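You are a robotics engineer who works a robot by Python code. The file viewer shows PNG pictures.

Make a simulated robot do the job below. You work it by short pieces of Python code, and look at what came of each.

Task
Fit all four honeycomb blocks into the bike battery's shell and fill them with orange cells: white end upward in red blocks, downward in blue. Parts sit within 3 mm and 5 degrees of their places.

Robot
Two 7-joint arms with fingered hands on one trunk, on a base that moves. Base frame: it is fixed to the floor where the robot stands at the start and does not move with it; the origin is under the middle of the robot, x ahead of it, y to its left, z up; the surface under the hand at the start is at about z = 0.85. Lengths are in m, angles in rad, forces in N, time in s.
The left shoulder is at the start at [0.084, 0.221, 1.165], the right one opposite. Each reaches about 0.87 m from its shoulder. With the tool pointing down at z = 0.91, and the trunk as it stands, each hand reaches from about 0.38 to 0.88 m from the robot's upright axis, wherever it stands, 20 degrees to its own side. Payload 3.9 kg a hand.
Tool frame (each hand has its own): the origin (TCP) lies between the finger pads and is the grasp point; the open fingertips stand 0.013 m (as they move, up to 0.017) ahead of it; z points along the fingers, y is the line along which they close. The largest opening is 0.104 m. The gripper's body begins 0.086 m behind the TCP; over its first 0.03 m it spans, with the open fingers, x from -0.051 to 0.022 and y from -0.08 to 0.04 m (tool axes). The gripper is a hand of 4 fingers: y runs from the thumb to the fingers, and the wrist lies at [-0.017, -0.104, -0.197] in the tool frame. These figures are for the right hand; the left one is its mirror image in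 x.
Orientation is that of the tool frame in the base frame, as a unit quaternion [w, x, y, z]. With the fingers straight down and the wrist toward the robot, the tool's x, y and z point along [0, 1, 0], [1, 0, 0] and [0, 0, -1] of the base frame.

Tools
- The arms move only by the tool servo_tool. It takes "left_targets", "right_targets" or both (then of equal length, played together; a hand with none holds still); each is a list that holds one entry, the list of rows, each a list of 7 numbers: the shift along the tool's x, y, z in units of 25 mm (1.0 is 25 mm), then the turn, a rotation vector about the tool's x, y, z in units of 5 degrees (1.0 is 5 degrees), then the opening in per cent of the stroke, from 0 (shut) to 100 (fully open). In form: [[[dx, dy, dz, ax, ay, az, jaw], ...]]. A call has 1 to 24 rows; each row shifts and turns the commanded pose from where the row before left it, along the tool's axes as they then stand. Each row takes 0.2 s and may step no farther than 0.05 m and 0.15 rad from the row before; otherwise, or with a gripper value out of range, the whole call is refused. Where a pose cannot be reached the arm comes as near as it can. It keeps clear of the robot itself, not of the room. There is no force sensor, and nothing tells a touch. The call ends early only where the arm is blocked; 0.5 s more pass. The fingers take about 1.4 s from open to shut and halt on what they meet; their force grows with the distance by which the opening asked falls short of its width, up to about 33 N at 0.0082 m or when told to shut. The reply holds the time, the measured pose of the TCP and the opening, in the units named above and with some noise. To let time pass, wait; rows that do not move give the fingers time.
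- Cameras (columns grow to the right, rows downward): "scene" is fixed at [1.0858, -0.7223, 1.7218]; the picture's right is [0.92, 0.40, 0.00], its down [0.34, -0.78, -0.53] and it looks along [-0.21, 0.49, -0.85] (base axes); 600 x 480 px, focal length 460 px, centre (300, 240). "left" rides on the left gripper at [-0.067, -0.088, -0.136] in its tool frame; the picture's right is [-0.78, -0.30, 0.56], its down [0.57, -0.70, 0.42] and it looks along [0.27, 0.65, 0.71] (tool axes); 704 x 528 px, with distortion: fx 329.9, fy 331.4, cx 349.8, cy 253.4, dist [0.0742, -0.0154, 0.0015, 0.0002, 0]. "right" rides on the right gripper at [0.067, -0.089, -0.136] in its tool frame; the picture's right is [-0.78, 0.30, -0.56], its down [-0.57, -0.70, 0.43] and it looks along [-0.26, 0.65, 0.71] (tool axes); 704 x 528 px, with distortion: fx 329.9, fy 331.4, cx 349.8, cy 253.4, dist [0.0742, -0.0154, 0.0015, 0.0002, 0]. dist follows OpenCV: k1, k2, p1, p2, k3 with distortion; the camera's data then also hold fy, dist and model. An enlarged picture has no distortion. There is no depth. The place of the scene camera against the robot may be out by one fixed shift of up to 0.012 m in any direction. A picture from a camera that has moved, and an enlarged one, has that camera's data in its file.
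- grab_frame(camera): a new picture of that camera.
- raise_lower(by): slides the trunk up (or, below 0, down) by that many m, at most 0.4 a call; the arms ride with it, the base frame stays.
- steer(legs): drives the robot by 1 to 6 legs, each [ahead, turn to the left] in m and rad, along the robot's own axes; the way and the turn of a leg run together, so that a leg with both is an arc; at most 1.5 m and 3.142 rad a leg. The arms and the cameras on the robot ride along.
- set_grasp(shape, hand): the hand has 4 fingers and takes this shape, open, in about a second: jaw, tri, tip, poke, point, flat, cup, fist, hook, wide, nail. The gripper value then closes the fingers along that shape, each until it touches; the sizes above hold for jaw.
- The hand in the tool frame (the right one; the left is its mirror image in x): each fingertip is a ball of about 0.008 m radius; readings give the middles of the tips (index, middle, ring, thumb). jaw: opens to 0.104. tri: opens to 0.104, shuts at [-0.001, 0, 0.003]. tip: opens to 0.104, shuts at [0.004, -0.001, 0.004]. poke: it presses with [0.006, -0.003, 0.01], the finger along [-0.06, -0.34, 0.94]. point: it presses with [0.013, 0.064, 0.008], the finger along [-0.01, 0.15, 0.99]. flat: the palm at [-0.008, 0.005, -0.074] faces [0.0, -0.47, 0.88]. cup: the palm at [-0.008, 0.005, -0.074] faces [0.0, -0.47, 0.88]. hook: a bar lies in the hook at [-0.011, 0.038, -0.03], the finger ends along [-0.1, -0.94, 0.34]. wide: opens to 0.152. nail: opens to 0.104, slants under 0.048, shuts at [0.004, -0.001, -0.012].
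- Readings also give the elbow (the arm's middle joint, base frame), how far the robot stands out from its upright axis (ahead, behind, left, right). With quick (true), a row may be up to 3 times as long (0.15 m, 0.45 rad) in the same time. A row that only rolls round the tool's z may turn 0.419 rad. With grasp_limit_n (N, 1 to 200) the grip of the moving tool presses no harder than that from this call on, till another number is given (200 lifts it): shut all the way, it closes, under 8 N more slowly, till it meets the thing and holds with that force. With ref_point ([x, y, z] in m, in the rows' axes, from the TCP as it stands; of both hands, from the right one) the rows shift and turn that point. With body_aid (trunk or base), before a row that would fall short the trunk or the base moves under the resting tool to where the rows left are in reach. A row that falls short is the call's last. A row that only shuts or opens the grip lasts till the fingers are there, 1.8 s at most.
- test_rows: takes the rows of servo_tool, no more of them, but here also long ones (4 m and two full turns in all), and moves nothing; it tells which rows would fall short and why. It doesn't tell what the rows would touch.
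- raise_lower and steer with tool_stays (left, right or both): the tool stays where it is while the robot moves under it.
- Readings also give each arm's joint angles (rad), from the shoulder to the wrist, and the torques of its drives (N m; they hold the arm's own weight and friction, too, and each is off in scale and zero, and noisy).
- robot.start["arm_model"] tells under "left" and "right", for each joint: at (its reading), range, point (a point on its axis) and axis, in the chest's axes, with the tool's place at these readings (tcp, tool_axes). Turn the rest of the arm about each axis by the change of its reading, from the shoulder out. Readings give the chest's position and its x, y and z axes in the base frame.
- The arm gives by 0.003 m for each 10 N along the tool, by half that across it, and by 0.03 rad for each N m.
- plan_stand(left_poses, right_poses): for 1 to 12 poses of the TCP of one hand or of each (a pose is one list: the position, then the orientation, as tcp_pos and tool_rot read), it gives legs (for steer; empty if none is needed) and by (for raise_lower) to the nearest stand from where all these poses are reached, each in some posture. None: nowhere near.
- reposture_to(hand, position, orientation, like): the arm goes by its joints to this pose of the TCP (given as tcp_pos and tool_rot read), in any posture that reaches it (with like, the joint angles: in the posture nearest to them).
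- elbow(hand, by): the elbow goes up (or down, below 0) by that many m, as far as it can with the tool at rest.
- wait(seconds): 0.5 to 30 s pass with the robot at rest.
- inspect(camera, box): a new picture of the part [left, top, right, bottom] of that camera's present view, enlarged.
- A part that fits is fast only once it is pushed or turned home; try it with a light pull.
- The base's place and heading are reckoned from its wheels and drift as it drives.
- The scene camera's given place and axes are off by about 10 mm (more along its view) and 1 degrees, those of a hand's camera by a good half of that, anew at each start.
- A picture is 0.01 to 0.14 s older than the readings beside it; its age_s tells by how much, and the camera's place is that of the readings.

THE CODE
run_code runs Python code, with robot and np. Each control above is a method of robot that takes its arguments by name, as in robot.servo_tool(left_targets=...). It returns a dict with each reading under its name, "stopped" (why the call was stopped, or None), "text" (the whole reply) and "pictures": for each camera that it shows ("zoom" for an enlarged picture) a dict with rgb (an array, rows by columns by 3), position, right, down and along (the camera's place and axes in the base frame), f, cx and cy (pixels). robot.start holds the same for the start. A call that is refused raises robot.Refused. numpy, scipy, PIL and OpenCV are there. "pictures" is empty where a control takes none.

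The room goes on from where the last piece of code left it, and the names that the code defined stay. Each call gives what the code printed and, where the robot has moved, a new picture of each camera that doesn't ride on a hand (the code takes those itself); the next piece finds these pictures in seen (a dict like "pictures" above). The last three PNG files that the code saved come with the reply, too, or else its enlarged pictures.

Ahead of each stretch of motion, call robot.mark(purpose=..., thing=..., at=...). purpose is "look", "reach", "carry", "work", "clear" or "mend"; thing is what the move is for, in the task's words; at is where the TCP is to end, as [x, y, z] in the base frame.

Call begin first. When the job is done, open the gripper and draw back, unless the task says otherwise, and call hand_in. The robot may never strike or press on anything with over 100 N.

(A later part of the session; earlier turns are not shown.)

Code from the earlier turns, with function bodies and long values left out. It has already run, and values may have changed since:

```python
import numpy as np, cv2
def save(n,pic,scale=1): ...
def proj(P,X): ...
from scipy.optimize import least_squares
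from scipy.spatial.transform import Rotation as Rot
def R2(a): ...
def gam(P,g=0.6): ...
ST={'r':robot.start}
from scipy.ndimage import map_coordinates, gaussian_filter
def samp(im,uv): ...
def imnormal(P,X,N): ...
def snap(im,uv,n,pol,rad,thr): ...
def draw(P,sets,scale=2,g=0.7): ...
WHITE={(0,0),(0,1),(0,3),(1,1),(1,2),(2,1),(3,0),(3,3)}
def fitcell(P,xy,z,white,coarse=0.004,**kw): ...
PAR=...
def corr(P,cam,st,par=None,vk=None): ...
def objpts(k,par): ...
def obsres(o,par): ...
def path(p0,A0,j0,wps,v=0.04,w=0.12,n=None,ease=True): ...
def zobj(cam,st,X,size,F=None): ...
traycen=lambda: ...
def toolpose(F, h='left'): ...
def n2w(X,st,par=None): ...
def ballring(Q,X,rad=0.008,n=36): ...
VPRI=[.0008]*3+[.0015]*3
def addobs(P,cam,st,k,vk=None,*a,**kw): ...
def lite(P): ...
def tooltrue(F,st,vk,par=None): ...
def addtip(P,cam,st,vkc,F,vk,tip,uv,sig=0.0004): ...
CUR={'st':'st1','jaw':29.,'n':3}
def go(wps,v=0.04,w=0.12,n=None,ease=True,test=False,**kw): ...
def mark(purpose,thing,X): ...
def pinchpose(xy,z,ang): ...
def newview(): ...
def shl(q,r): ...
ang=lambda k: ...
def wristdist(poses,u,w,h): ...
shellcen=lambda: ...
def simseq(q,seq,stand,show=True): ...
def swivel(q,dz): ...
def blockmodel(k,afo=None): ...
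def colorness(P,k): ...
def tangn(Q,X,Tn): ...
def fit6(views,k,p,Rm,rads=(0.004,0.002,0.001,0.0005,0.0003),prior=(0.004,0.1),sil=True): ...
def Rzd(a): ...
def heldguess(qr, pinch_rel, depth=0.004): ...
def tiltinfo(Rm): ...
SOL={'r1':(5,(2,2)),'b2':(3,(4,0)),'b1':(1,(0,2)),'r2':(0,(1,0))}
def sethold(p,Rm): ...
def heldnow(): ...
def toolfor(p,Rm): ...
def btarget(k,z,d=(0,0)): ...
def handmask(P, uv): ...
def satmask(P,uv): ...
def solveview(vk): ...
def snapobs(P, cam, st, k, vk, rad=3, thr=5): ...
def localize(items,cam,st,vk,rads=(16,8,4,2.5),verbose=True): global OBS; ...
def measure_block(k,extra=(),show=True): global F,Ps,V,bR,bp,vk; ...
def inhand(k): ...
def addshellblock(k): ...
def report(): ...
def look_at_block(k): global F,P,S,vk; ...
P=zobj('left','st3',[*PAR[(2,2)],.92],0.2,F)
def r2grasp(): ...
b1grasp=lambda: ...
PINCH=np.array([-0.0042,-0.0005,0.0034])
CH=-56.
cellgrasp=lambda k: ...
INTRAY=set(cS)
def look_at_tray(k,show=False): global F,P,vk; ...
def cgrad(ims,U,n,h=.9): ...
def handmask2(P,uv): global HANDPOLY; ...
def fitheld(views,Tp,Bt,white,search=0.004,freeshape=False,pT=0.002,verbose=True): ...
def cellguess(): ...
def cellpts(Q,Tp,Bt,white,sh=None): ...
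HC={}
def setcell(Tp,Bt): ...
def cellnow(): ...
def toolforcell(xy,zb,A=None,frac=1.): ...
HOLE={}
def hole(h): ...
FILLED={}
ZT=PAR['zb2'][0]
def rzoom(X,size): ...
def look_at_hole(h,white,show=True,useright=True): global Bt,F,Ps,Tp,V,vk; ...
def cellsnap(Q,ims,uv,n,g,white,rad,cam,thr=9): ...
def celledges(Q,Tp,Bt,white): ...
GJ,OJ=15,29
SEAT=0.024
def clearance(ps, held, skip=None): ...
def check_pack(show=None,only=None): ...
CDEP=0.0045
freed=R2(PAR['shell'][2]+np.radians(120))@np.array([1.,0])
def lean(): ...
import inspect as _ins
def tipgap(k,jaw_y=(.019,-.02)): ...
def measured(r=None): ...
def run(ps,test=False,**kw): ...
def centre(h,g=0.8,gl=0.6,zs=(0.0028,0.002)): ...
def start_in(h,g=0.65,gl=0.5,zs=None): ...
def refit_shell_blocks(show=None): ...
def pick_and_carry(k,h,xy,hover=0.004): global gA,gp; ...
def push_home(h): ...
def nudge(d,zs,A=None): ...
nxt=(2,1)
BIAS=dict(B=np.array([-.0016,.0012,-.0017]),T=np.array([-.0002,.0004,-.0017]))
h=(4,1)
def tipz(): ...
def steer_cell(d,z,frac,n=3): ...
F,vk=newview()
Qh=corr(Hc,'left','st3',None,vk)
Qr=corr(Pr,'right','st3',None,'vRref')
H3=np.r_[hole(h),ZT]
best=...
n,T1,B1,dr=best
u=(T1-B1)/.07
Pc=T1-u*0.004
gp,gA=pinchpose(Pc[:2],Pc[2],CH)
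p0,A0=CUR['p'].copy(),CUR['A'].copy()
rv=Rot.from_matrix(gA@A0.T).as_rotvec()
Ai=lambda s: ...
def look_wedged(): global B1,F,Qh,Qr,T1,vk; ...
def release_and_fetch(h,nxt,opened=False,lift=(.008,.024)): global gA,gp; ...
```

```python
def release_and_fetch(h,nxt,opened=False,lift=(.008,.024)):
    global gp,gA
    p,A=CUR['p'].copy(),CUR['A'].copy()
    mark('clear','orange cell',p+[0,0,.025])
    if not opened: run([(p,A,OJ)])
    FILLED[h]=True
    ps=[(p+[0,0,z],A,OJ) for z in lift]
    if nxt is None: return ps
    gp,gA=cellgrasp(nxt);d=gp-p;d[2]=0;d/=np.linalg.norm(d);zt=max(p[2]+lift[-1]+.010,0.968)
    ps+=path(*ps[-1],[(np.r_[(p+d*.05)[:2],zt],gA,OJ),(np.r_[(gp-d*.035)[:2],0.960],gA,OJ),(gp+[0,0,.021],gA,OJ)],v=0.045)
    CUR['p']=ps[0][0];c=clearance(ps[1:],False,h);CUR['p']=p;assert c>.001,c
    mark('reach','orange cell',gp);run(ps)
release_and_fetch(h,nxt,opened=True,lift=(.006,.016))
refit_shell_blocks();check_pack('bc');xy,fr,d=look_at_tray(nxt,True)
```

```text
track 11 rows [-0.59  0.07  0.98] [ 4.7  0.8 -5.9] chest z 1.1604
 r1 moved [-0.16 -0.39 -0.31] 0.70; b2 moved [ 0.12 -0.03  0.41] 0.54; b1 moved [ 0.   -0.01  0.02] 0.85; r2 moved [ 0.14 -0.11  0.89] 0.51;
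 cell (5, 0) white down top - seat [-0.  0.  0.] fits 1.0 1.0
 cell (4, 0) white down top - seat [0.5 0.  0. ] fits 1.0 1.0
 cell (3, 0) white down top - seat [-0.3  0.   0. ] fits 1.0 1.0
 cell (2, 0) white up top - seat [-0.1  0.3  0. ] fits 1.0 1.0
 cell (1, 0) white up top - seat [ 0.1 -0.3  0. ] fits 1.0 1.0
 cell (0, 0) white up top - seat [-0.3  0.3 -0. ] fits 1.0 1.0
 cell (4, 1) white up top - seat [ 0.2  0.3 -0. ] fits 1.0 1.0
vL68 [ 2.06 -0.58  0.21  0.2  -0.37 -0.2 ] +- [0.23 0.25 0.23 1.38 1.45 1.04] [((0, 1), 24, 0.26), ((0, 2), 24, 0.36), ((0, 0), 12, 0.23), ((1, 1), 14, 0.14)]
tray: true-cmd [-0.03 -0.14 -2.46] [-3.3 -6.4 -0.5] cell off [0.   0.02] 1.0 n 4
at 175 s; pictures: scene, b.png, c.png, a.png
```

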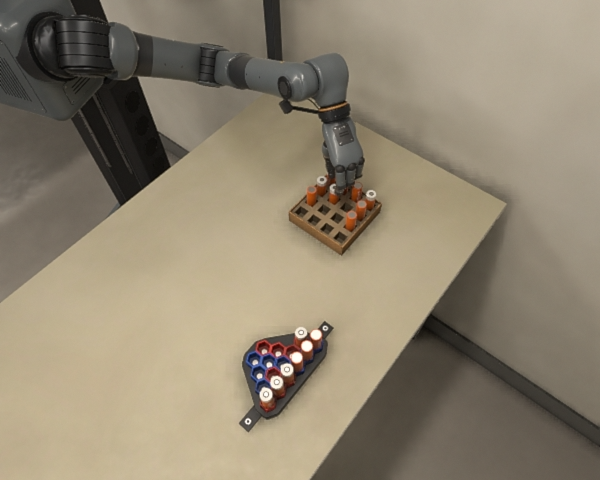

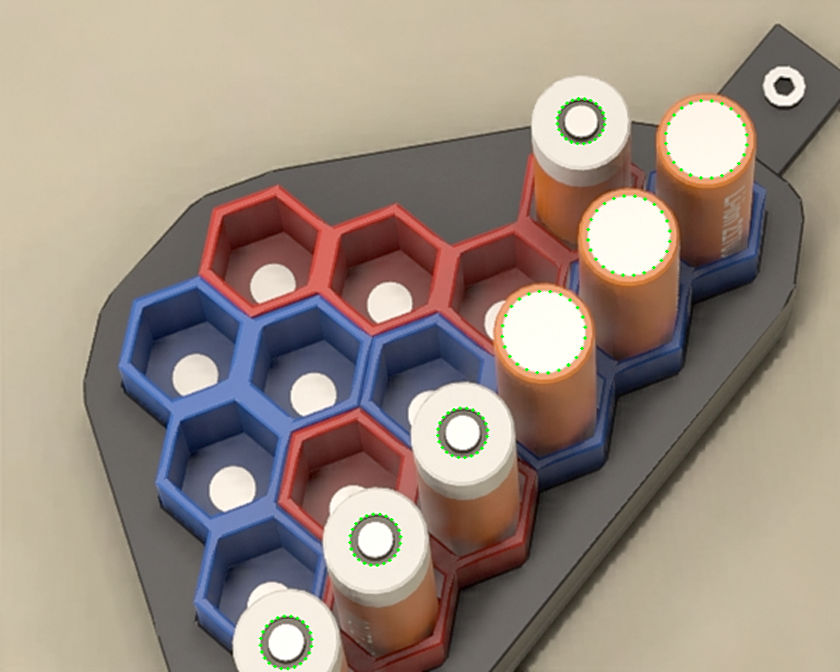

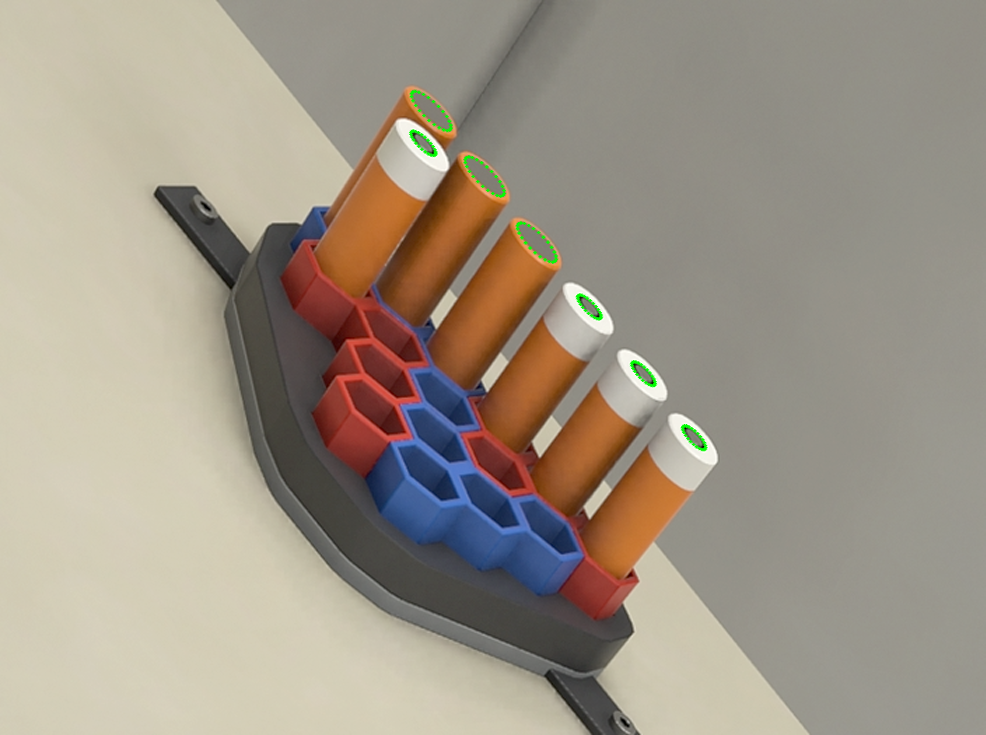

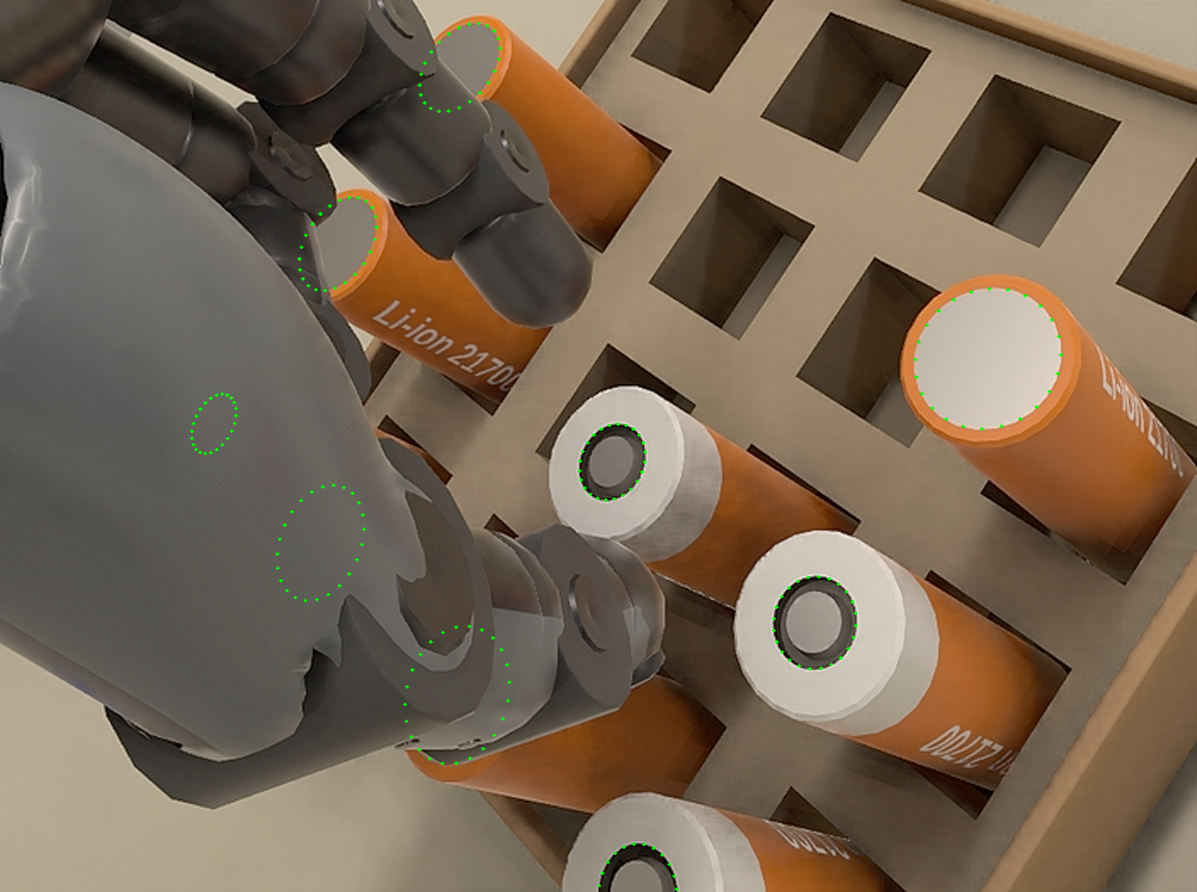

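```python
XO=0.0006
def descend(k,xy):
    global gp,gA
    gp,gA=pinchpose(xy,PAR['zc'][0]-CDEP-0.0004,CH);gp=gp+gA[:,0]*XO
    run([(gp+[0,0,.011],gA,OJ),(gp+[0,0,.003],gA,OJ),(gp,gA,OJ)])
def look_grasp(k,show=False):
    xy,fr,d=look_at_tray(k,show)
    T=CUR['A'].T@(np.r_[xy,PAR['zc'][0]]-CUR['p']);print('  cell top - pinch (tool axes) mm',np.round((T-PINCH)*1e3,2),'fit',fr,'tips',ST['r']['left_fingertips'][0],ST['r']['left_fingertips'][3]);return T-PINCH,fr
descend(nxt,xy);o,fr=look_grasp(nxt,True)
```

```text
track 3 rows [1.6  0.06 0.92] [ 1.4 -5.6 -3.8] chest z 1.1604
vL69 [ 2.12 -0.89 -0.19 -0.33 -0.09  1.12] +- [0.2  0.25 0.21 1.43 1.39 1.27] [((0, 1), 24, 0.25), ((0, 2), 24, 0.34), ((0, 0), 11, 0.25), ((1, 1), 10, 0.23)]
tray: true-cmd [ 0.63 -1.46 -0.37] [-3.9 -3.6 -1.6] cell off [-0.02 -0.02] 1.0 n 4
  cell top - pinch (tool axes) mm [ 0.01 -1.41 -5.27] fit 1.0 tips [-0.0088, 0.0219, 0.0045] [0.0001, -0.0238, 0.0034]
at 176 s; pictures: scene, a.png
```

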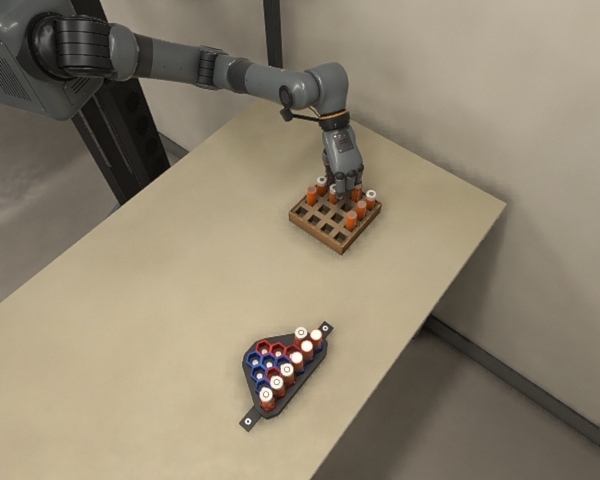

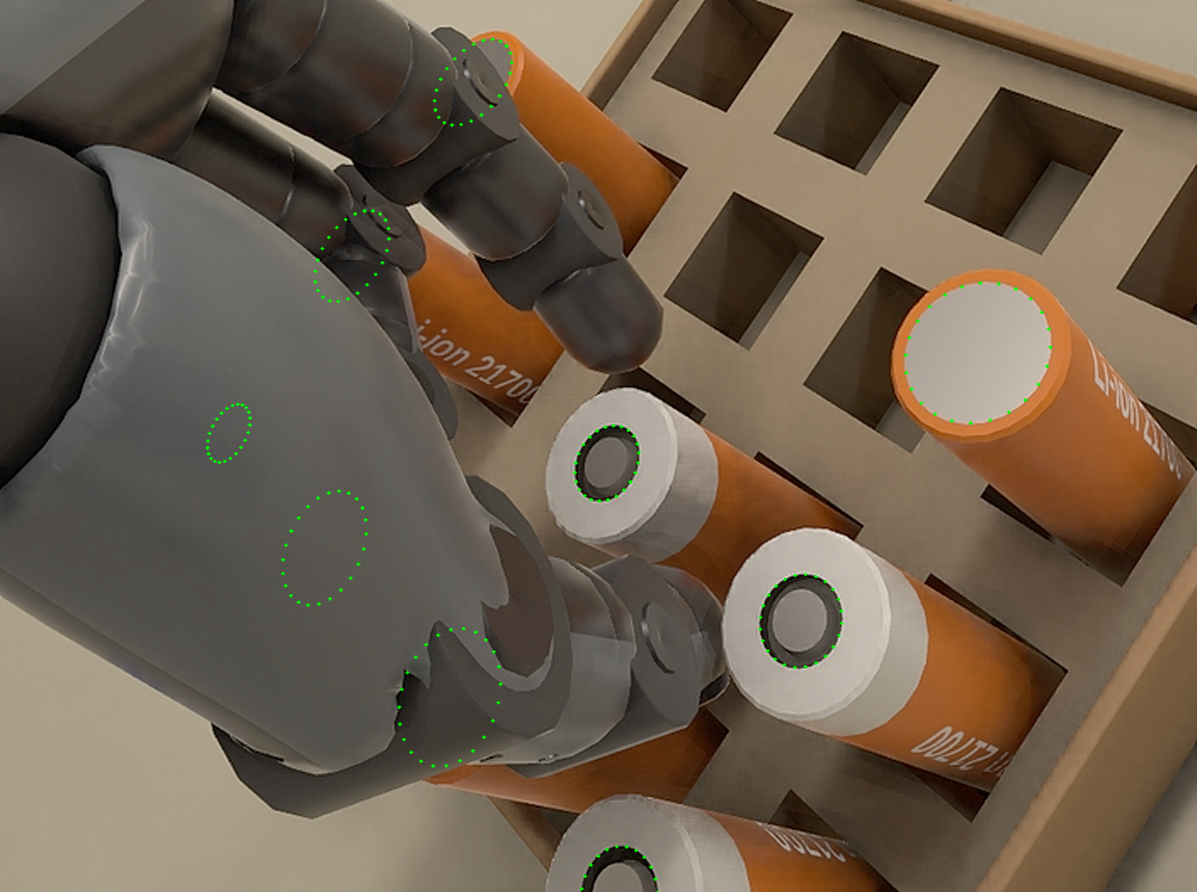

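```python
def offline(T=None):
    T=HC['T'] if T is None else T;d=T-PINCH;return round(float(d[0]*.97+d[1]*.24)*1e3,2)
def grip(k):
    run([(CUR['p'],CUR['A'],GJ)]);w=ST['r']['left_grip_width'];print('grip width',w);assert w>0.0135
    keep=PAR[k].copy();INTRAY.discard(k)
    F,vk=newview();P=zobj('left','st3',[*PAR[k],0.925],0.16,F);Q=corr(P,'left','st3',None,vk)
    tp,tA=tooltrue(F,'st3',vk)
    # the top's place in the tool frame, at the depth known from before closing
    zt=tp[2]+(PAR['zc'][int(k in WHITE)]-CUR['p'][2])
    p,inf=fitcell(Q,(tp+tA@PINCH)[:2],zt,k in WHITE,0.004)
    T=tA.T@(np.r_[p[:2],zt]-tp);print('  gripped: top - pinch',np.round((T-PINCH)*1e3,2),'off line',offline(T),round(inf['frac'],2))
    if inf['frac']<.5:T=PINCH+[0,0,-.005]
    HC['T']=T+[0,0,.0008];HC['B']=HC['T']+CUR['A'].T@[0,0,-.07]
def carry(k,h,hover=0.004):
    assert (k in WHITE)==(HOLE[h][0][0]=='r') and h not in FILLED
    gp,gA=CUR['p'].copy(),CUR['A'].copy()
    H=hole(h);ln=(BIAS['T']-BIAS['B'])/.07
    A=Rot.from_rotvec([ln[1],-ln[0],0]).as_matrix()@gA
    hp,hA=toolforcell(H-BIAS['B'][:2],ZT+hover-BIAS['B'][2],A,frac=0)
    mark('carry','orange cell',hp-[0,0,hover+(SEAT if h[1]==0 else .009)])
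    f3=np.r_[freed,0];d=hp+f3*.02-gp;d[2]=0;d/=np.linalg.norm(d);zc_=hp[2]-hover+BIAS['B'][2]-ZT+0.9445
    ps=[(gp+[0,0,.012],gA,GJ),(gp+[0,0,.04],gA,GJ)]
    ps+=path(*ps[-1],[(gp+[0,0,.078]+d*.004,gA,GJ),(np.r_[(gp+d*.05)[:2],gp[2]+.092],gA,GJ),(np.r_[(hp+f3*.022-d*.03)[:2],zc_+.003],hA,GJ),(np.r_[(hp+f3*.013)[:2],zc_-.018],hA,GJ),(hp+f3*.003+[0,0,.012],hA,GJ),(hp,hA,GJ)],v=0.04)
    c=clearance(ps,True);print('rows',len(ps),'clearance mm',round(c*1e3,1));assert c>.0015,c
    run(ps)
BIAS=dict(B=np.array([-.0017,.0005,-.0005]),T=np.array([-.0003,.0002,-.0005]))
h=(3,1);grip(nxt)
if abs(offline())<1.5:
    carry(nxt,h);e=look_at_hole(h,True,True);print('off line',offline(),np.round((HC['T']-PINCH)*1e3,2))
```

```text
track 1 rows [1.7  0.25 0.92] [ 3.2 -4.8 -3.8] chest z 1.1604
grip width 0.0186
  gripped: top - pinch [ 1.25  1.32 -5.08] off line 1.53 1.0
at 177 s; pictures: scene, 721_zoom.png
```

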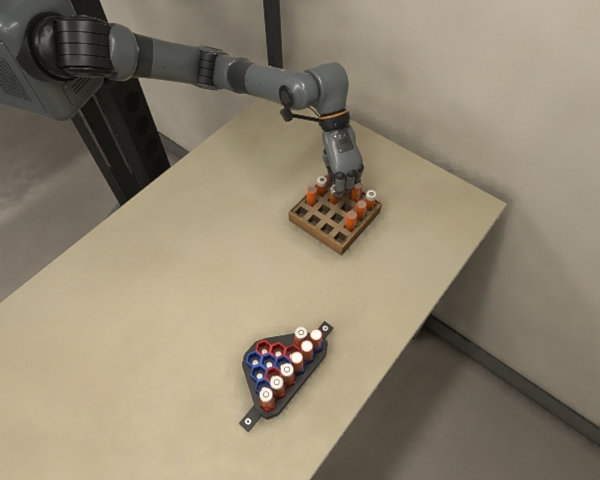

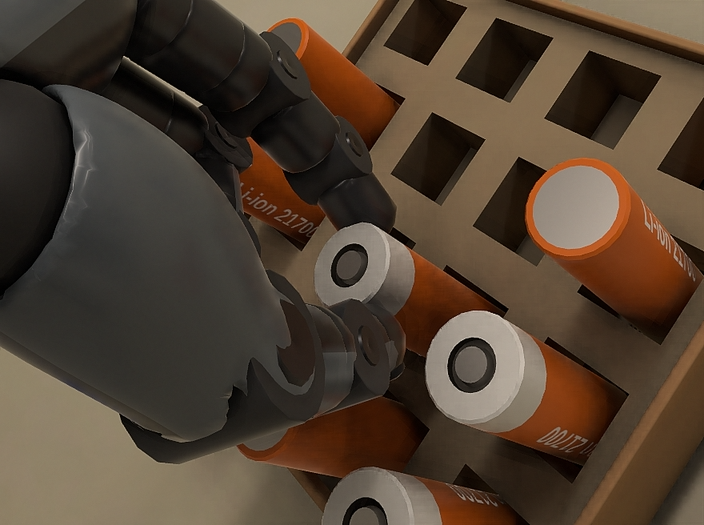

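```python
HC['T']=PINCH+[0.0007,0.0005,-0.0052];HC['B']=HC['T']+CUR['A'].T@[0,0,-.07]
carry(nxt,h);e=look_at_hole(h,True,True);print('off line',offline(),np.round((HC['T']-PINCH)*1e3,2))
```

```text
rows 15 clearance mm 4.2
  track 15 rows [-1.11 -0.62 -0.26] [ 7.5 -0.  -1.9] chest z 1.1579
hole (3, 1) edges 513 rms 0.42 true-cmd [-0.27  1.78  0.94] [8.5 4.3 5.7]
 cellfit n [[24, 29, 22, 5, 7]] med 0.16 sd [0.18 0.03 0.2  0.09 0.04] 
 hand: foot err [-1.47  2.04  6.67] lean [ 0.14 -0.74] in-hand shift [-1.36 -0.42  1.25] [-2.63  0.18  1.25]
 cellfit n [[24, 29, 22, 10, 7], [24, 35, 25, 13, 9], [7, 22, 16, 3, 2]] med 0.46 sd [0.06 0.03 0.05 0.06 0.04] 
 all : foot err [-1.19  2.03  6.07] lean [ 0.38 -0.78] right edges 381
off line -0.1 [-0.16  0.25 -5.86]
at 181 s; pictures: scene, a.png, b.png, c.png
```

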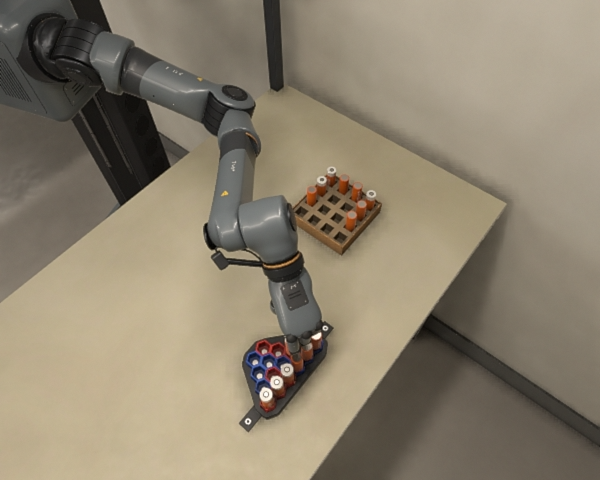

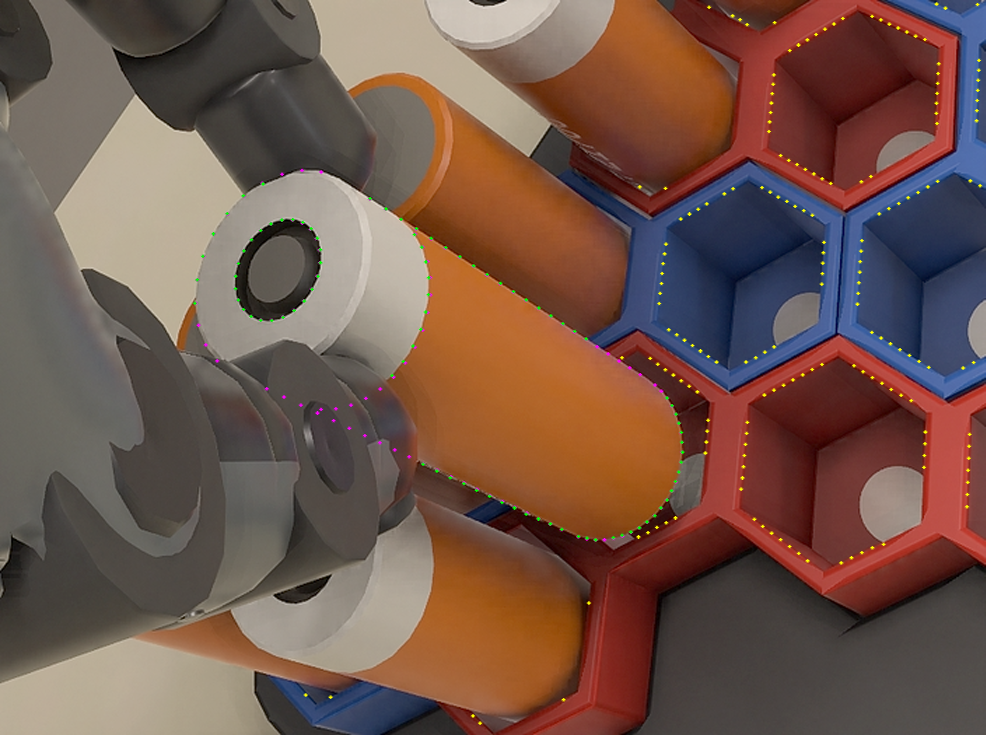

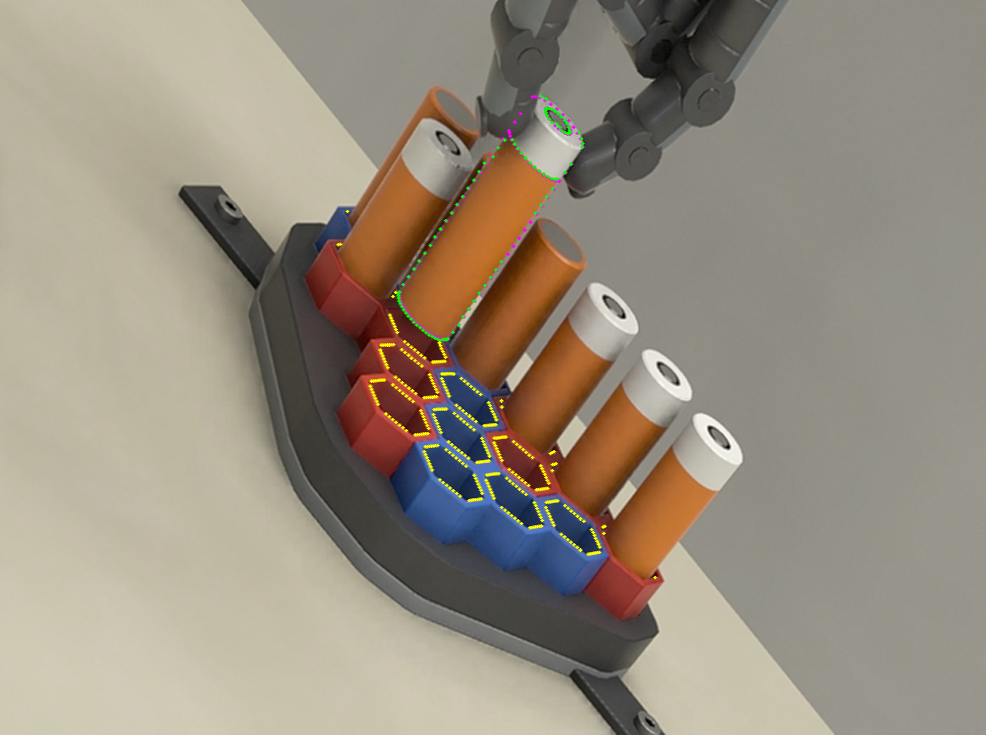

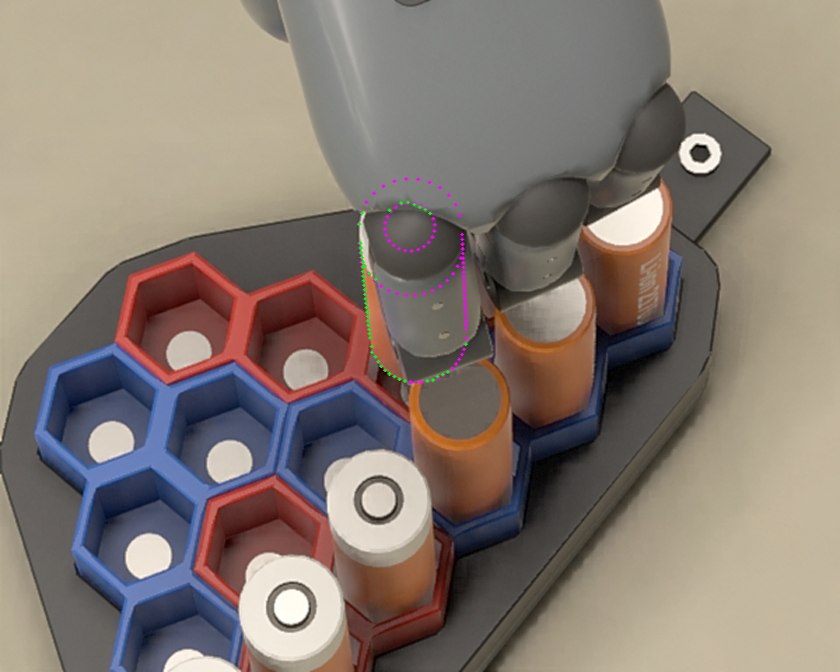

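```python
nudge((0.9,-1.3),(4.0,2.2,1.3));e=look_at_hole(h,True,False);print('off line',offline())
```

```text
track 3 rows [-1.42  0.03  0.49] [ 5.7 -0.8 -1.9] chest z 1.1578
hole (3, 1) edges 512 rms 0.43 true-cmd [-0.16  0.01 -0.92] [-1.8 -0.6 -0.3]
 hand: foot err [-0.46  0.74  0.84] lean [ 0.01 -0.75] in-hand shift [-0.46  0.03  0.46] [-0.04  0.11  0.46]
 all : foot err [-0.28  0.71  0.46] lean [ 0.18 -0.75] right edges 362
off line -0.16
at 182 s; pictures: scene, 734_zoom.png, 735_zoom.png, 737_zoom.png
```

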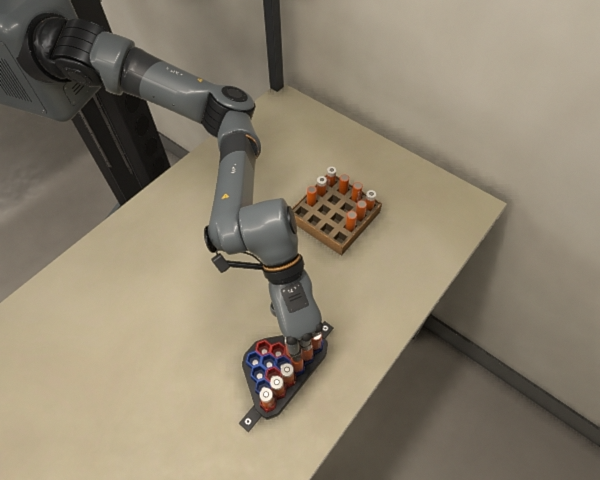

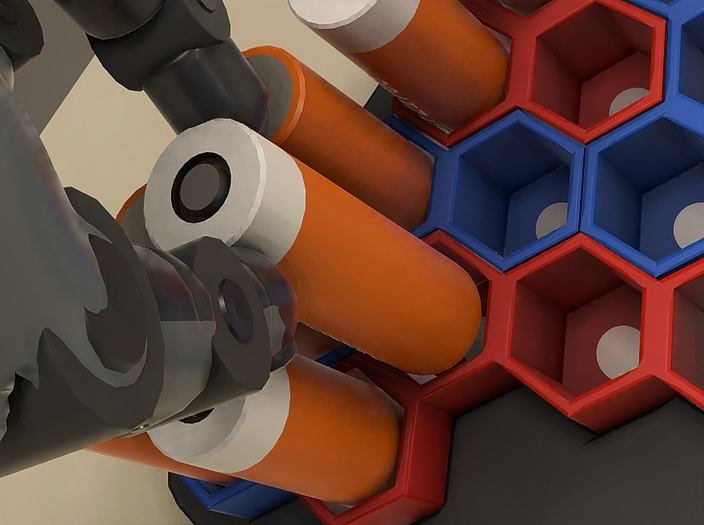

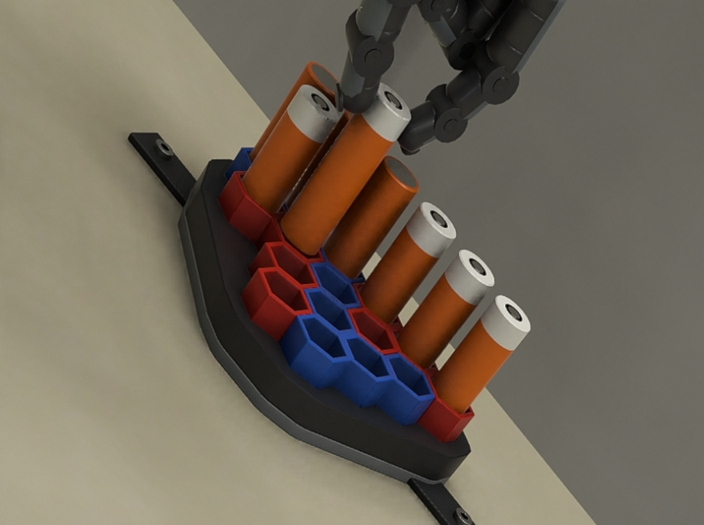

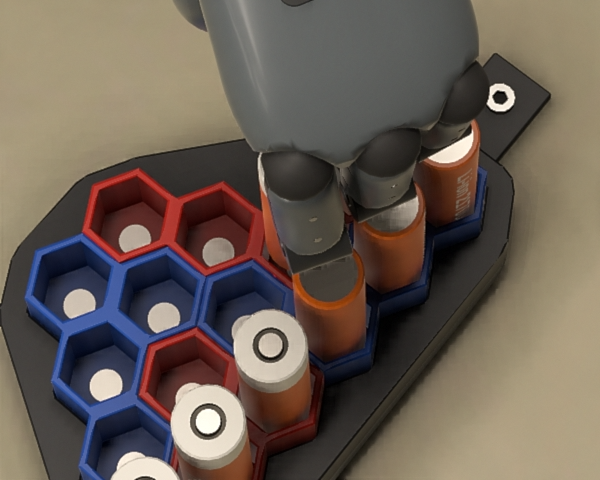

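```python
nudge((0.2,-0.5),(-0.2,-1.2,-2.5));e=look_at_hole(h,True,False);print('off line',offline());X=tipz();print('tip bottoms over seated tops, mm',np.round((X[:,2]-.008-(ZT+.046))*1e3,1))
```

```text
track 3 rows [-0.34 -0.16 -0.56] [ 5.7 -0.8 -1.9] chest z 1.1579
hole (3, 1) edges 494 rms 0.40 true-cmd [ 0.52 -0.76  0.27] [ 0.3 -0.4 -0.3]
 hand: foot err [-0.6  -0.27 -1.6 ] lean [ 0.56 -0.94] in-hand shift [-0.57  0.06  0.63] [-1.07  0.26  0.63]
 all : foot err [ 0.19 -0.36 -2.17] lean [ 0.36 -0.93] right edges 355
off line -0.19
tip bottoms over seated tops, mm [ 7.6 68.4 75.5  7.3]
at 183 s; pictures: scene, 742_zoom.png, 743_zoom.png, 745_zoom.png
```

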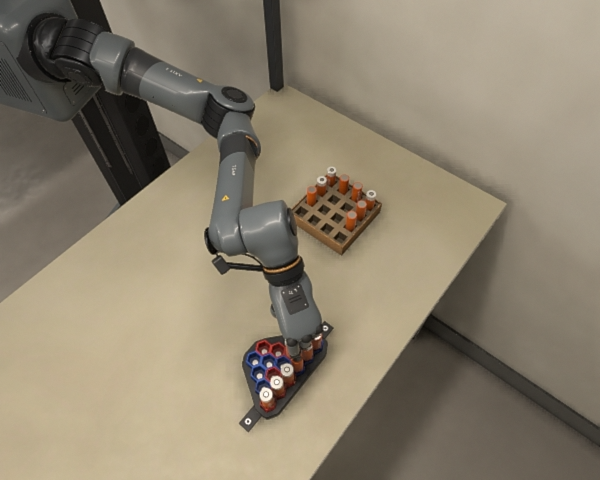

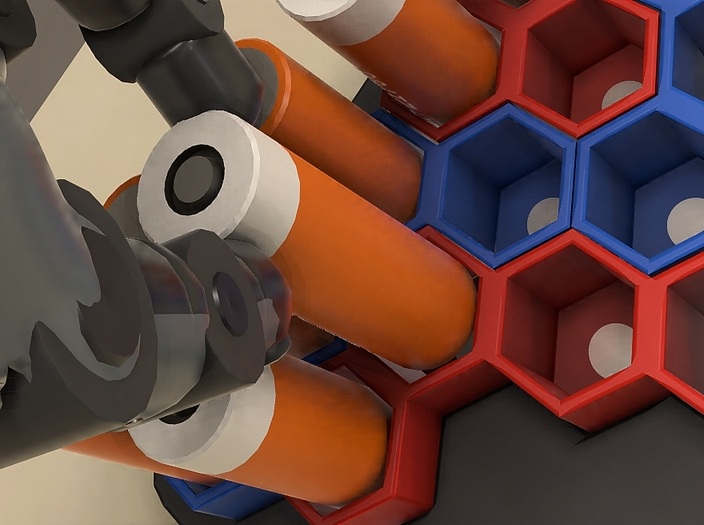

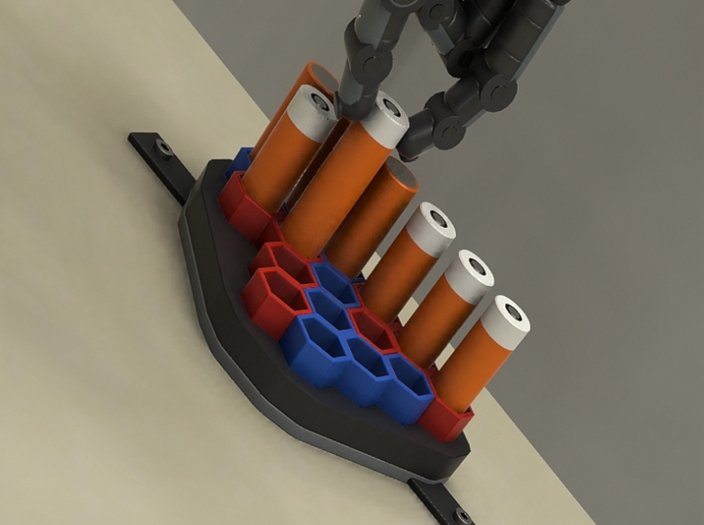

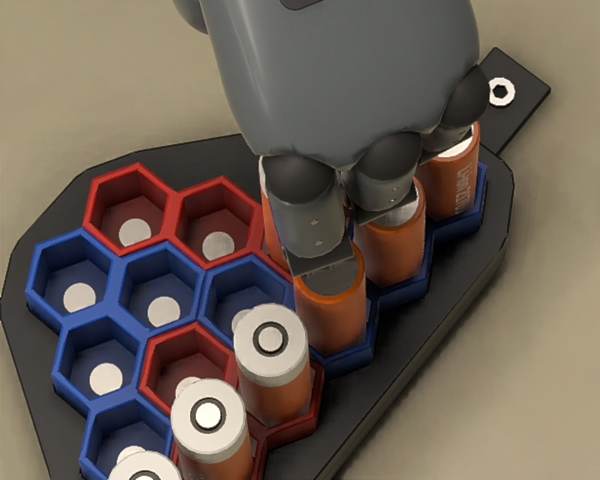

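```python
def deep_release(h):
    T,B=cellnow();room=(tipz()[[0,3],2].min()-.008-(ZT+.046))-0.0012;dxy=(hole(h)-T[:2])*.6
    p,A=CUR['p'].copy(),CUR['A'].copy()
    run([(p+np.r_[dxy*s,-room*t],A,GJ) for s,t in ((.4,.5),(1,1))])
    mark('clear','orange cell',CUR['p']+[0,0,.02])
    run([(CUR['p'],A,OJ)])
    z=ZT+.046;Pr=rzoom([*hole(h),0.92],0.14);Qr=corr(Pr,'right','st3',None,'vRref');w=HOLE[h][0][0]=='r'
    F,vk=newview();Hc=zobj('left','st3',[*hole(h),0.92],0.13,F)
    p2,inf=fitcell(Qr,hole(h),z,w,0.003);print('released at depth %.1f; seated top seen by right cam: off'%((ZT-B[2]+room)*1e3),np.round((p2[:2]-hole(h))*1e3,1),round(inf['frac'],2))
    save('a',gam(Hc),1.1);save('b',draw(Qr,[(inf['uv'],(0,255,0))],1.1))
    return inf['frac']>.7 and np.linalg.norm(p2[:2]-hole(h))<.002
ok=deep_release(h);print(ok)
```

```text
track 2 rows [ 0.25 -0.69 -1.01] [ 5.7 -0.8 -1.9] chest z 1.1578
  track 1 rows [ 0.35 -1.   -1.31] [ 5.7 -0.8 -1.9] chest z 1.1578
released at depth 8.3; seated top seen by right cam: off [ 0.2 -0.1] 0.96
True
at 185 s; pictures: scene, a.png, b.png
```

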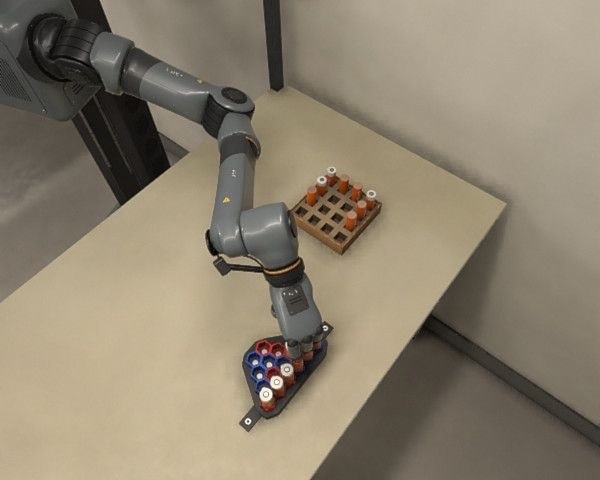

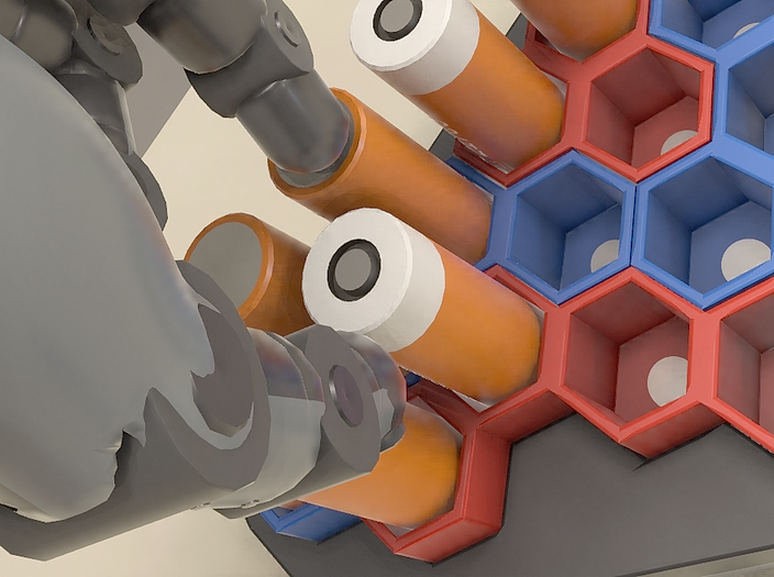

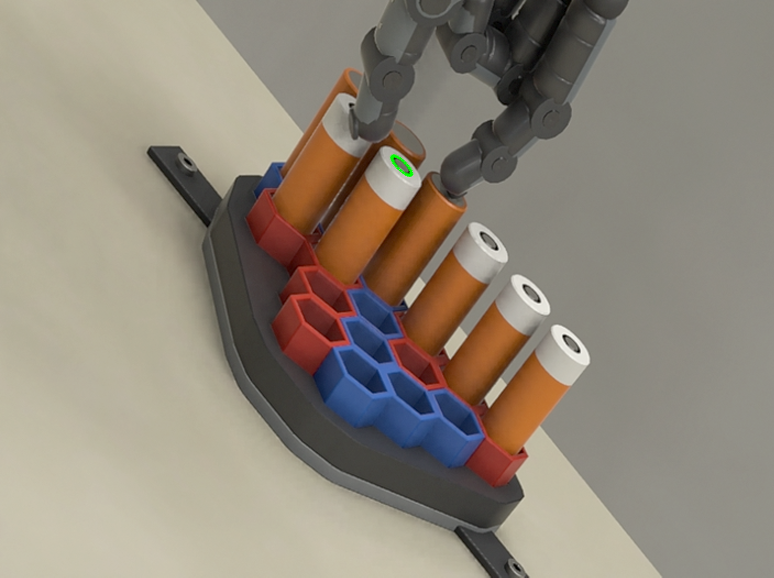

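```python
nxt=(3,2);release_and_fetch(h,nxt,opened=True,lift=(.006,.016))
refit_shell_blocks();check_pack(None,only=[h]);xy,fr,d=look_at_tray(nxt,True)
```

```text
track 11 rows [-0.52  0.45 -0.85] [ 4.8 -1.4  1.6] chest z 1.1607
 r1 moved [ 0.06 -0.08 -5.14] 0.57; b2 moved [0.11 0.04 2.38] 0.54; b1 moved [ 0.   -0.   -0.03] 0.85; r2 moved [ 0.15 -0.1   1.74] 0.52;
 cell (3, 1) white up top - seat [ 0.2 -0.1 -0.1] fits 1.0 1.0
vL75 [ 0.32 -0.54  0.2  -0.16 -0.43 -1.33] +- [0.21 0.2  0.2  1.21 1.41 0.65] [((3, 2), 14, 0.16), ((0, 2), 18, 0.35), ((2, 0), 24, 0.37), ((3, 0), 24, 0.18)]
tray: true-cmd [ 0.09 -0.35 -3.25] [-5.5  0.8  1.6] cell off [ 0.02 -0.03] 1.0 n 4
at 187 s; pictures: scene, a.png
```

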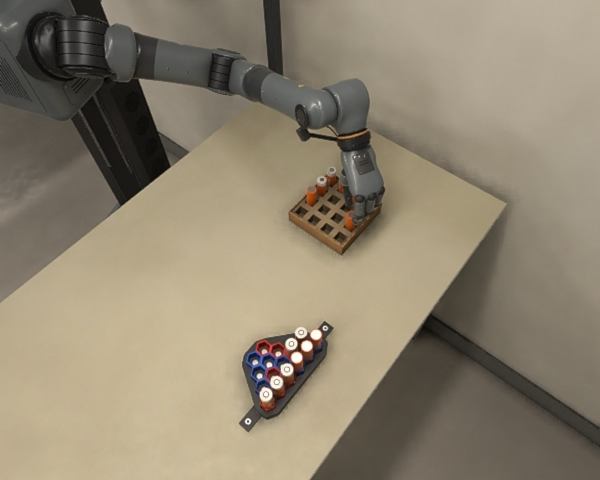

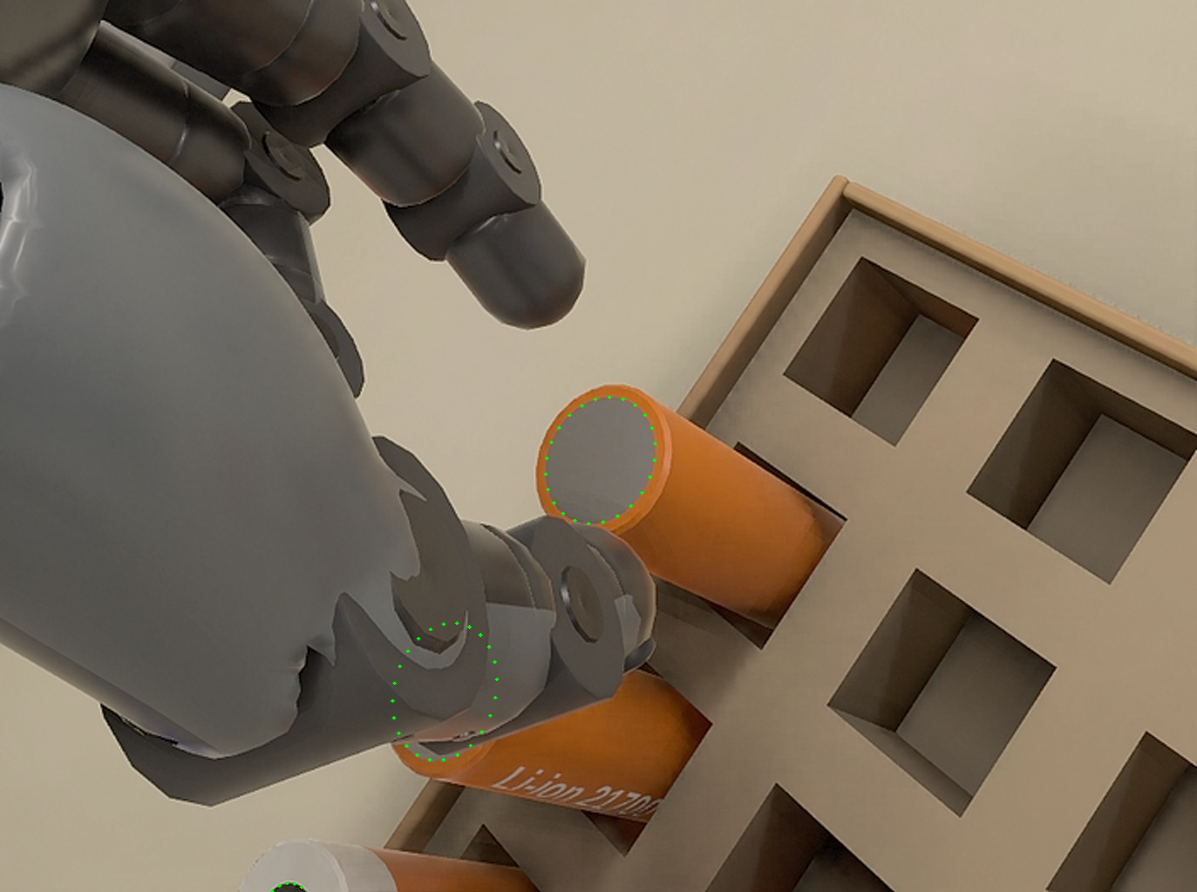

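```python
print(VPRI)
Q=corr(P,'left','st3',None,vk)
def ray_z(Q,u,v,z):
    d=np.array(Q['right'])*(u-Q['cx'])/Q['f']+np.array(Q['down'])*(v-Q['cy'])/Q['f']+np.array(Q['along']);o=np.array(Q['position']);return o+d*(z-o[2])/d[2]
for z in (0.875,0.88,0.885):
    c=np.array([ray_z(Q,u/1.7,v/1.7,z) for u,v in ((917,569),(1056,668),(964,817),(827,706))]);print(z,np.round(c.mean(0)[:2]-PAR[(2,2)],4),np.round(np.linalg.norm(c-np.roll(c,1,0),axis=1),4))
```

```text
[0.0008, 0.0008, 0.0008, 0.0015, 0.0015, 0.0015]
0.875 [ 0.0022 -0.0001] [0.0238 0.0236 0.0233 0.0241]
0.88 [ 0.0003 -0.    ] [0.0232 0.023  0.0227 0.0235]
0.885 [-0.0017  0.0001] [0.0226 0.0224 0.0222 0.0229]
at 187 s; pictures: none, as the robot has not moved
```

```python
ks=[(i,j) for i in range(4) for j in range(4)];Cxy=np.array([PAR[k] for k in ks]);Mx=np.c_[np.ones(16),np.array(ks)]
co=np.linalg.lstsq(Mx,Cxy,rcond=None)[0];print(np.round(co,5),np.round(np.abs(Mx@co-Cxy).max()*1e3,2))
ei=co[1]/np.linalg.norm(co[1]);ej=co[2]/np.linalg.norm(co[2]);tt=np.linspace(-.36,.36,7)
SLN=np.array([n for n,t in ((ei,ej),(-ei,ej),(ej,ei),(-ej,ei)) for _ in tt]);SLP=np.array([n*.5+t*s for n,t in ((ei,ej),(-ei,ej),(ej,ei),(-ej,ei)) for s in tt])
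PAR['slots']=np.array([0,0,0.8808,0.023,0.])
if '_objpts0' not in globals(): _objpts0,_snapobs0=objpts,snapobs
def objpts(k,par):
    if isinstance(k,str) and k.startswith('slot'):
        s=par['slots'];c=np.array([1,int(k[4]),int(k[5])])@co;c0=np.array([1,1.5,1.5])@co;xy=(c-c0+SLP*s[3])@R2(s[4]).T+c0+s[:2];return np.c_[xy,np.full(len(xy),s[2])]
    return _objpts0(k,par)
def snapobs(P,cam,st,k,vk,rad=3,thr=5):
    if isinstance(k,str) and k.startswith('slot'):
        Q=corr(P,cam,st,None,vk);X=objpts(k,PAR);uv,n,sc=imnormal(Q,X,SLN);a=P['rgb'].astype(float)+4;im=a.mean(2)**.6*9
        off,ok=snap(gaussian_filter(im,.7),uv,n,np.ones(len(X)),rad,6);E=uv+n*off[:,None];ok&=handmask(P,E)
        rb=a[...,0]/a[...,2]
        for s_ in (-3,3): v=np.nan_to_num(samp(rb,E+n*s_),nan=9);ok&=(v>1.15)&(v<2.6)
        rg=a[...,0]/a[...,1]
        for s_ in (-3,3): ok&=np.nan_to_num(samp(rg,E+n*s_),nan=9)<1.45
        return dict(P=lite(P),cam=cam,st=st,k=k,vk=vk,E=E,n=n,ok=ok)
    return _snapobs0(P,cam,st,k,vk,rad,thr)
Pw=zobj('left','st3',[*PAR[(1,2)],0.89],0.17,F)
empt=['slot%d%d'%k for k in ks if k not in INTRAY]
for rad in (6,3,2):
    ob=[o for o in (snapobs(PP,'left','st3',k,vk,rad) for PP in (P,Pw) for k in empt) if o['ok'].sum()>=6]
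    def res(x):
        PAR['slots']=x;return np.concatenate([obsres(o,PAR) for o in ob])
    s=least_squares(res,PAR['slots'].copy(),loss='cauchy',f_scale=.5,x_scale=1e-3);PAR['slots']=s.x
print(np.round(s.x*1e3,2),len(s.fun),np.median(np.abs(s.fun)))
Qw=corr(Pw,'left','st3',None,vk);save('a',draw(Qw,[(proj(Qw,objpts(k,PAR)),(255,0,255)) for k in empt]+[(o['E'][o['ok']],(0,255,0)) for o in ob if o['P']['cx']==Pw['cx']],1.6))
```

```text
[[ 0.8808 -0.0642]
 [ 0.0347 -0.0096]
 [-0.0096 -0.0347]] 0.02
[ -0.01   0.02 881.07  23.14  -0.4 ] 248 0.037269915805953714
at 187 s; pictures: a.png
```

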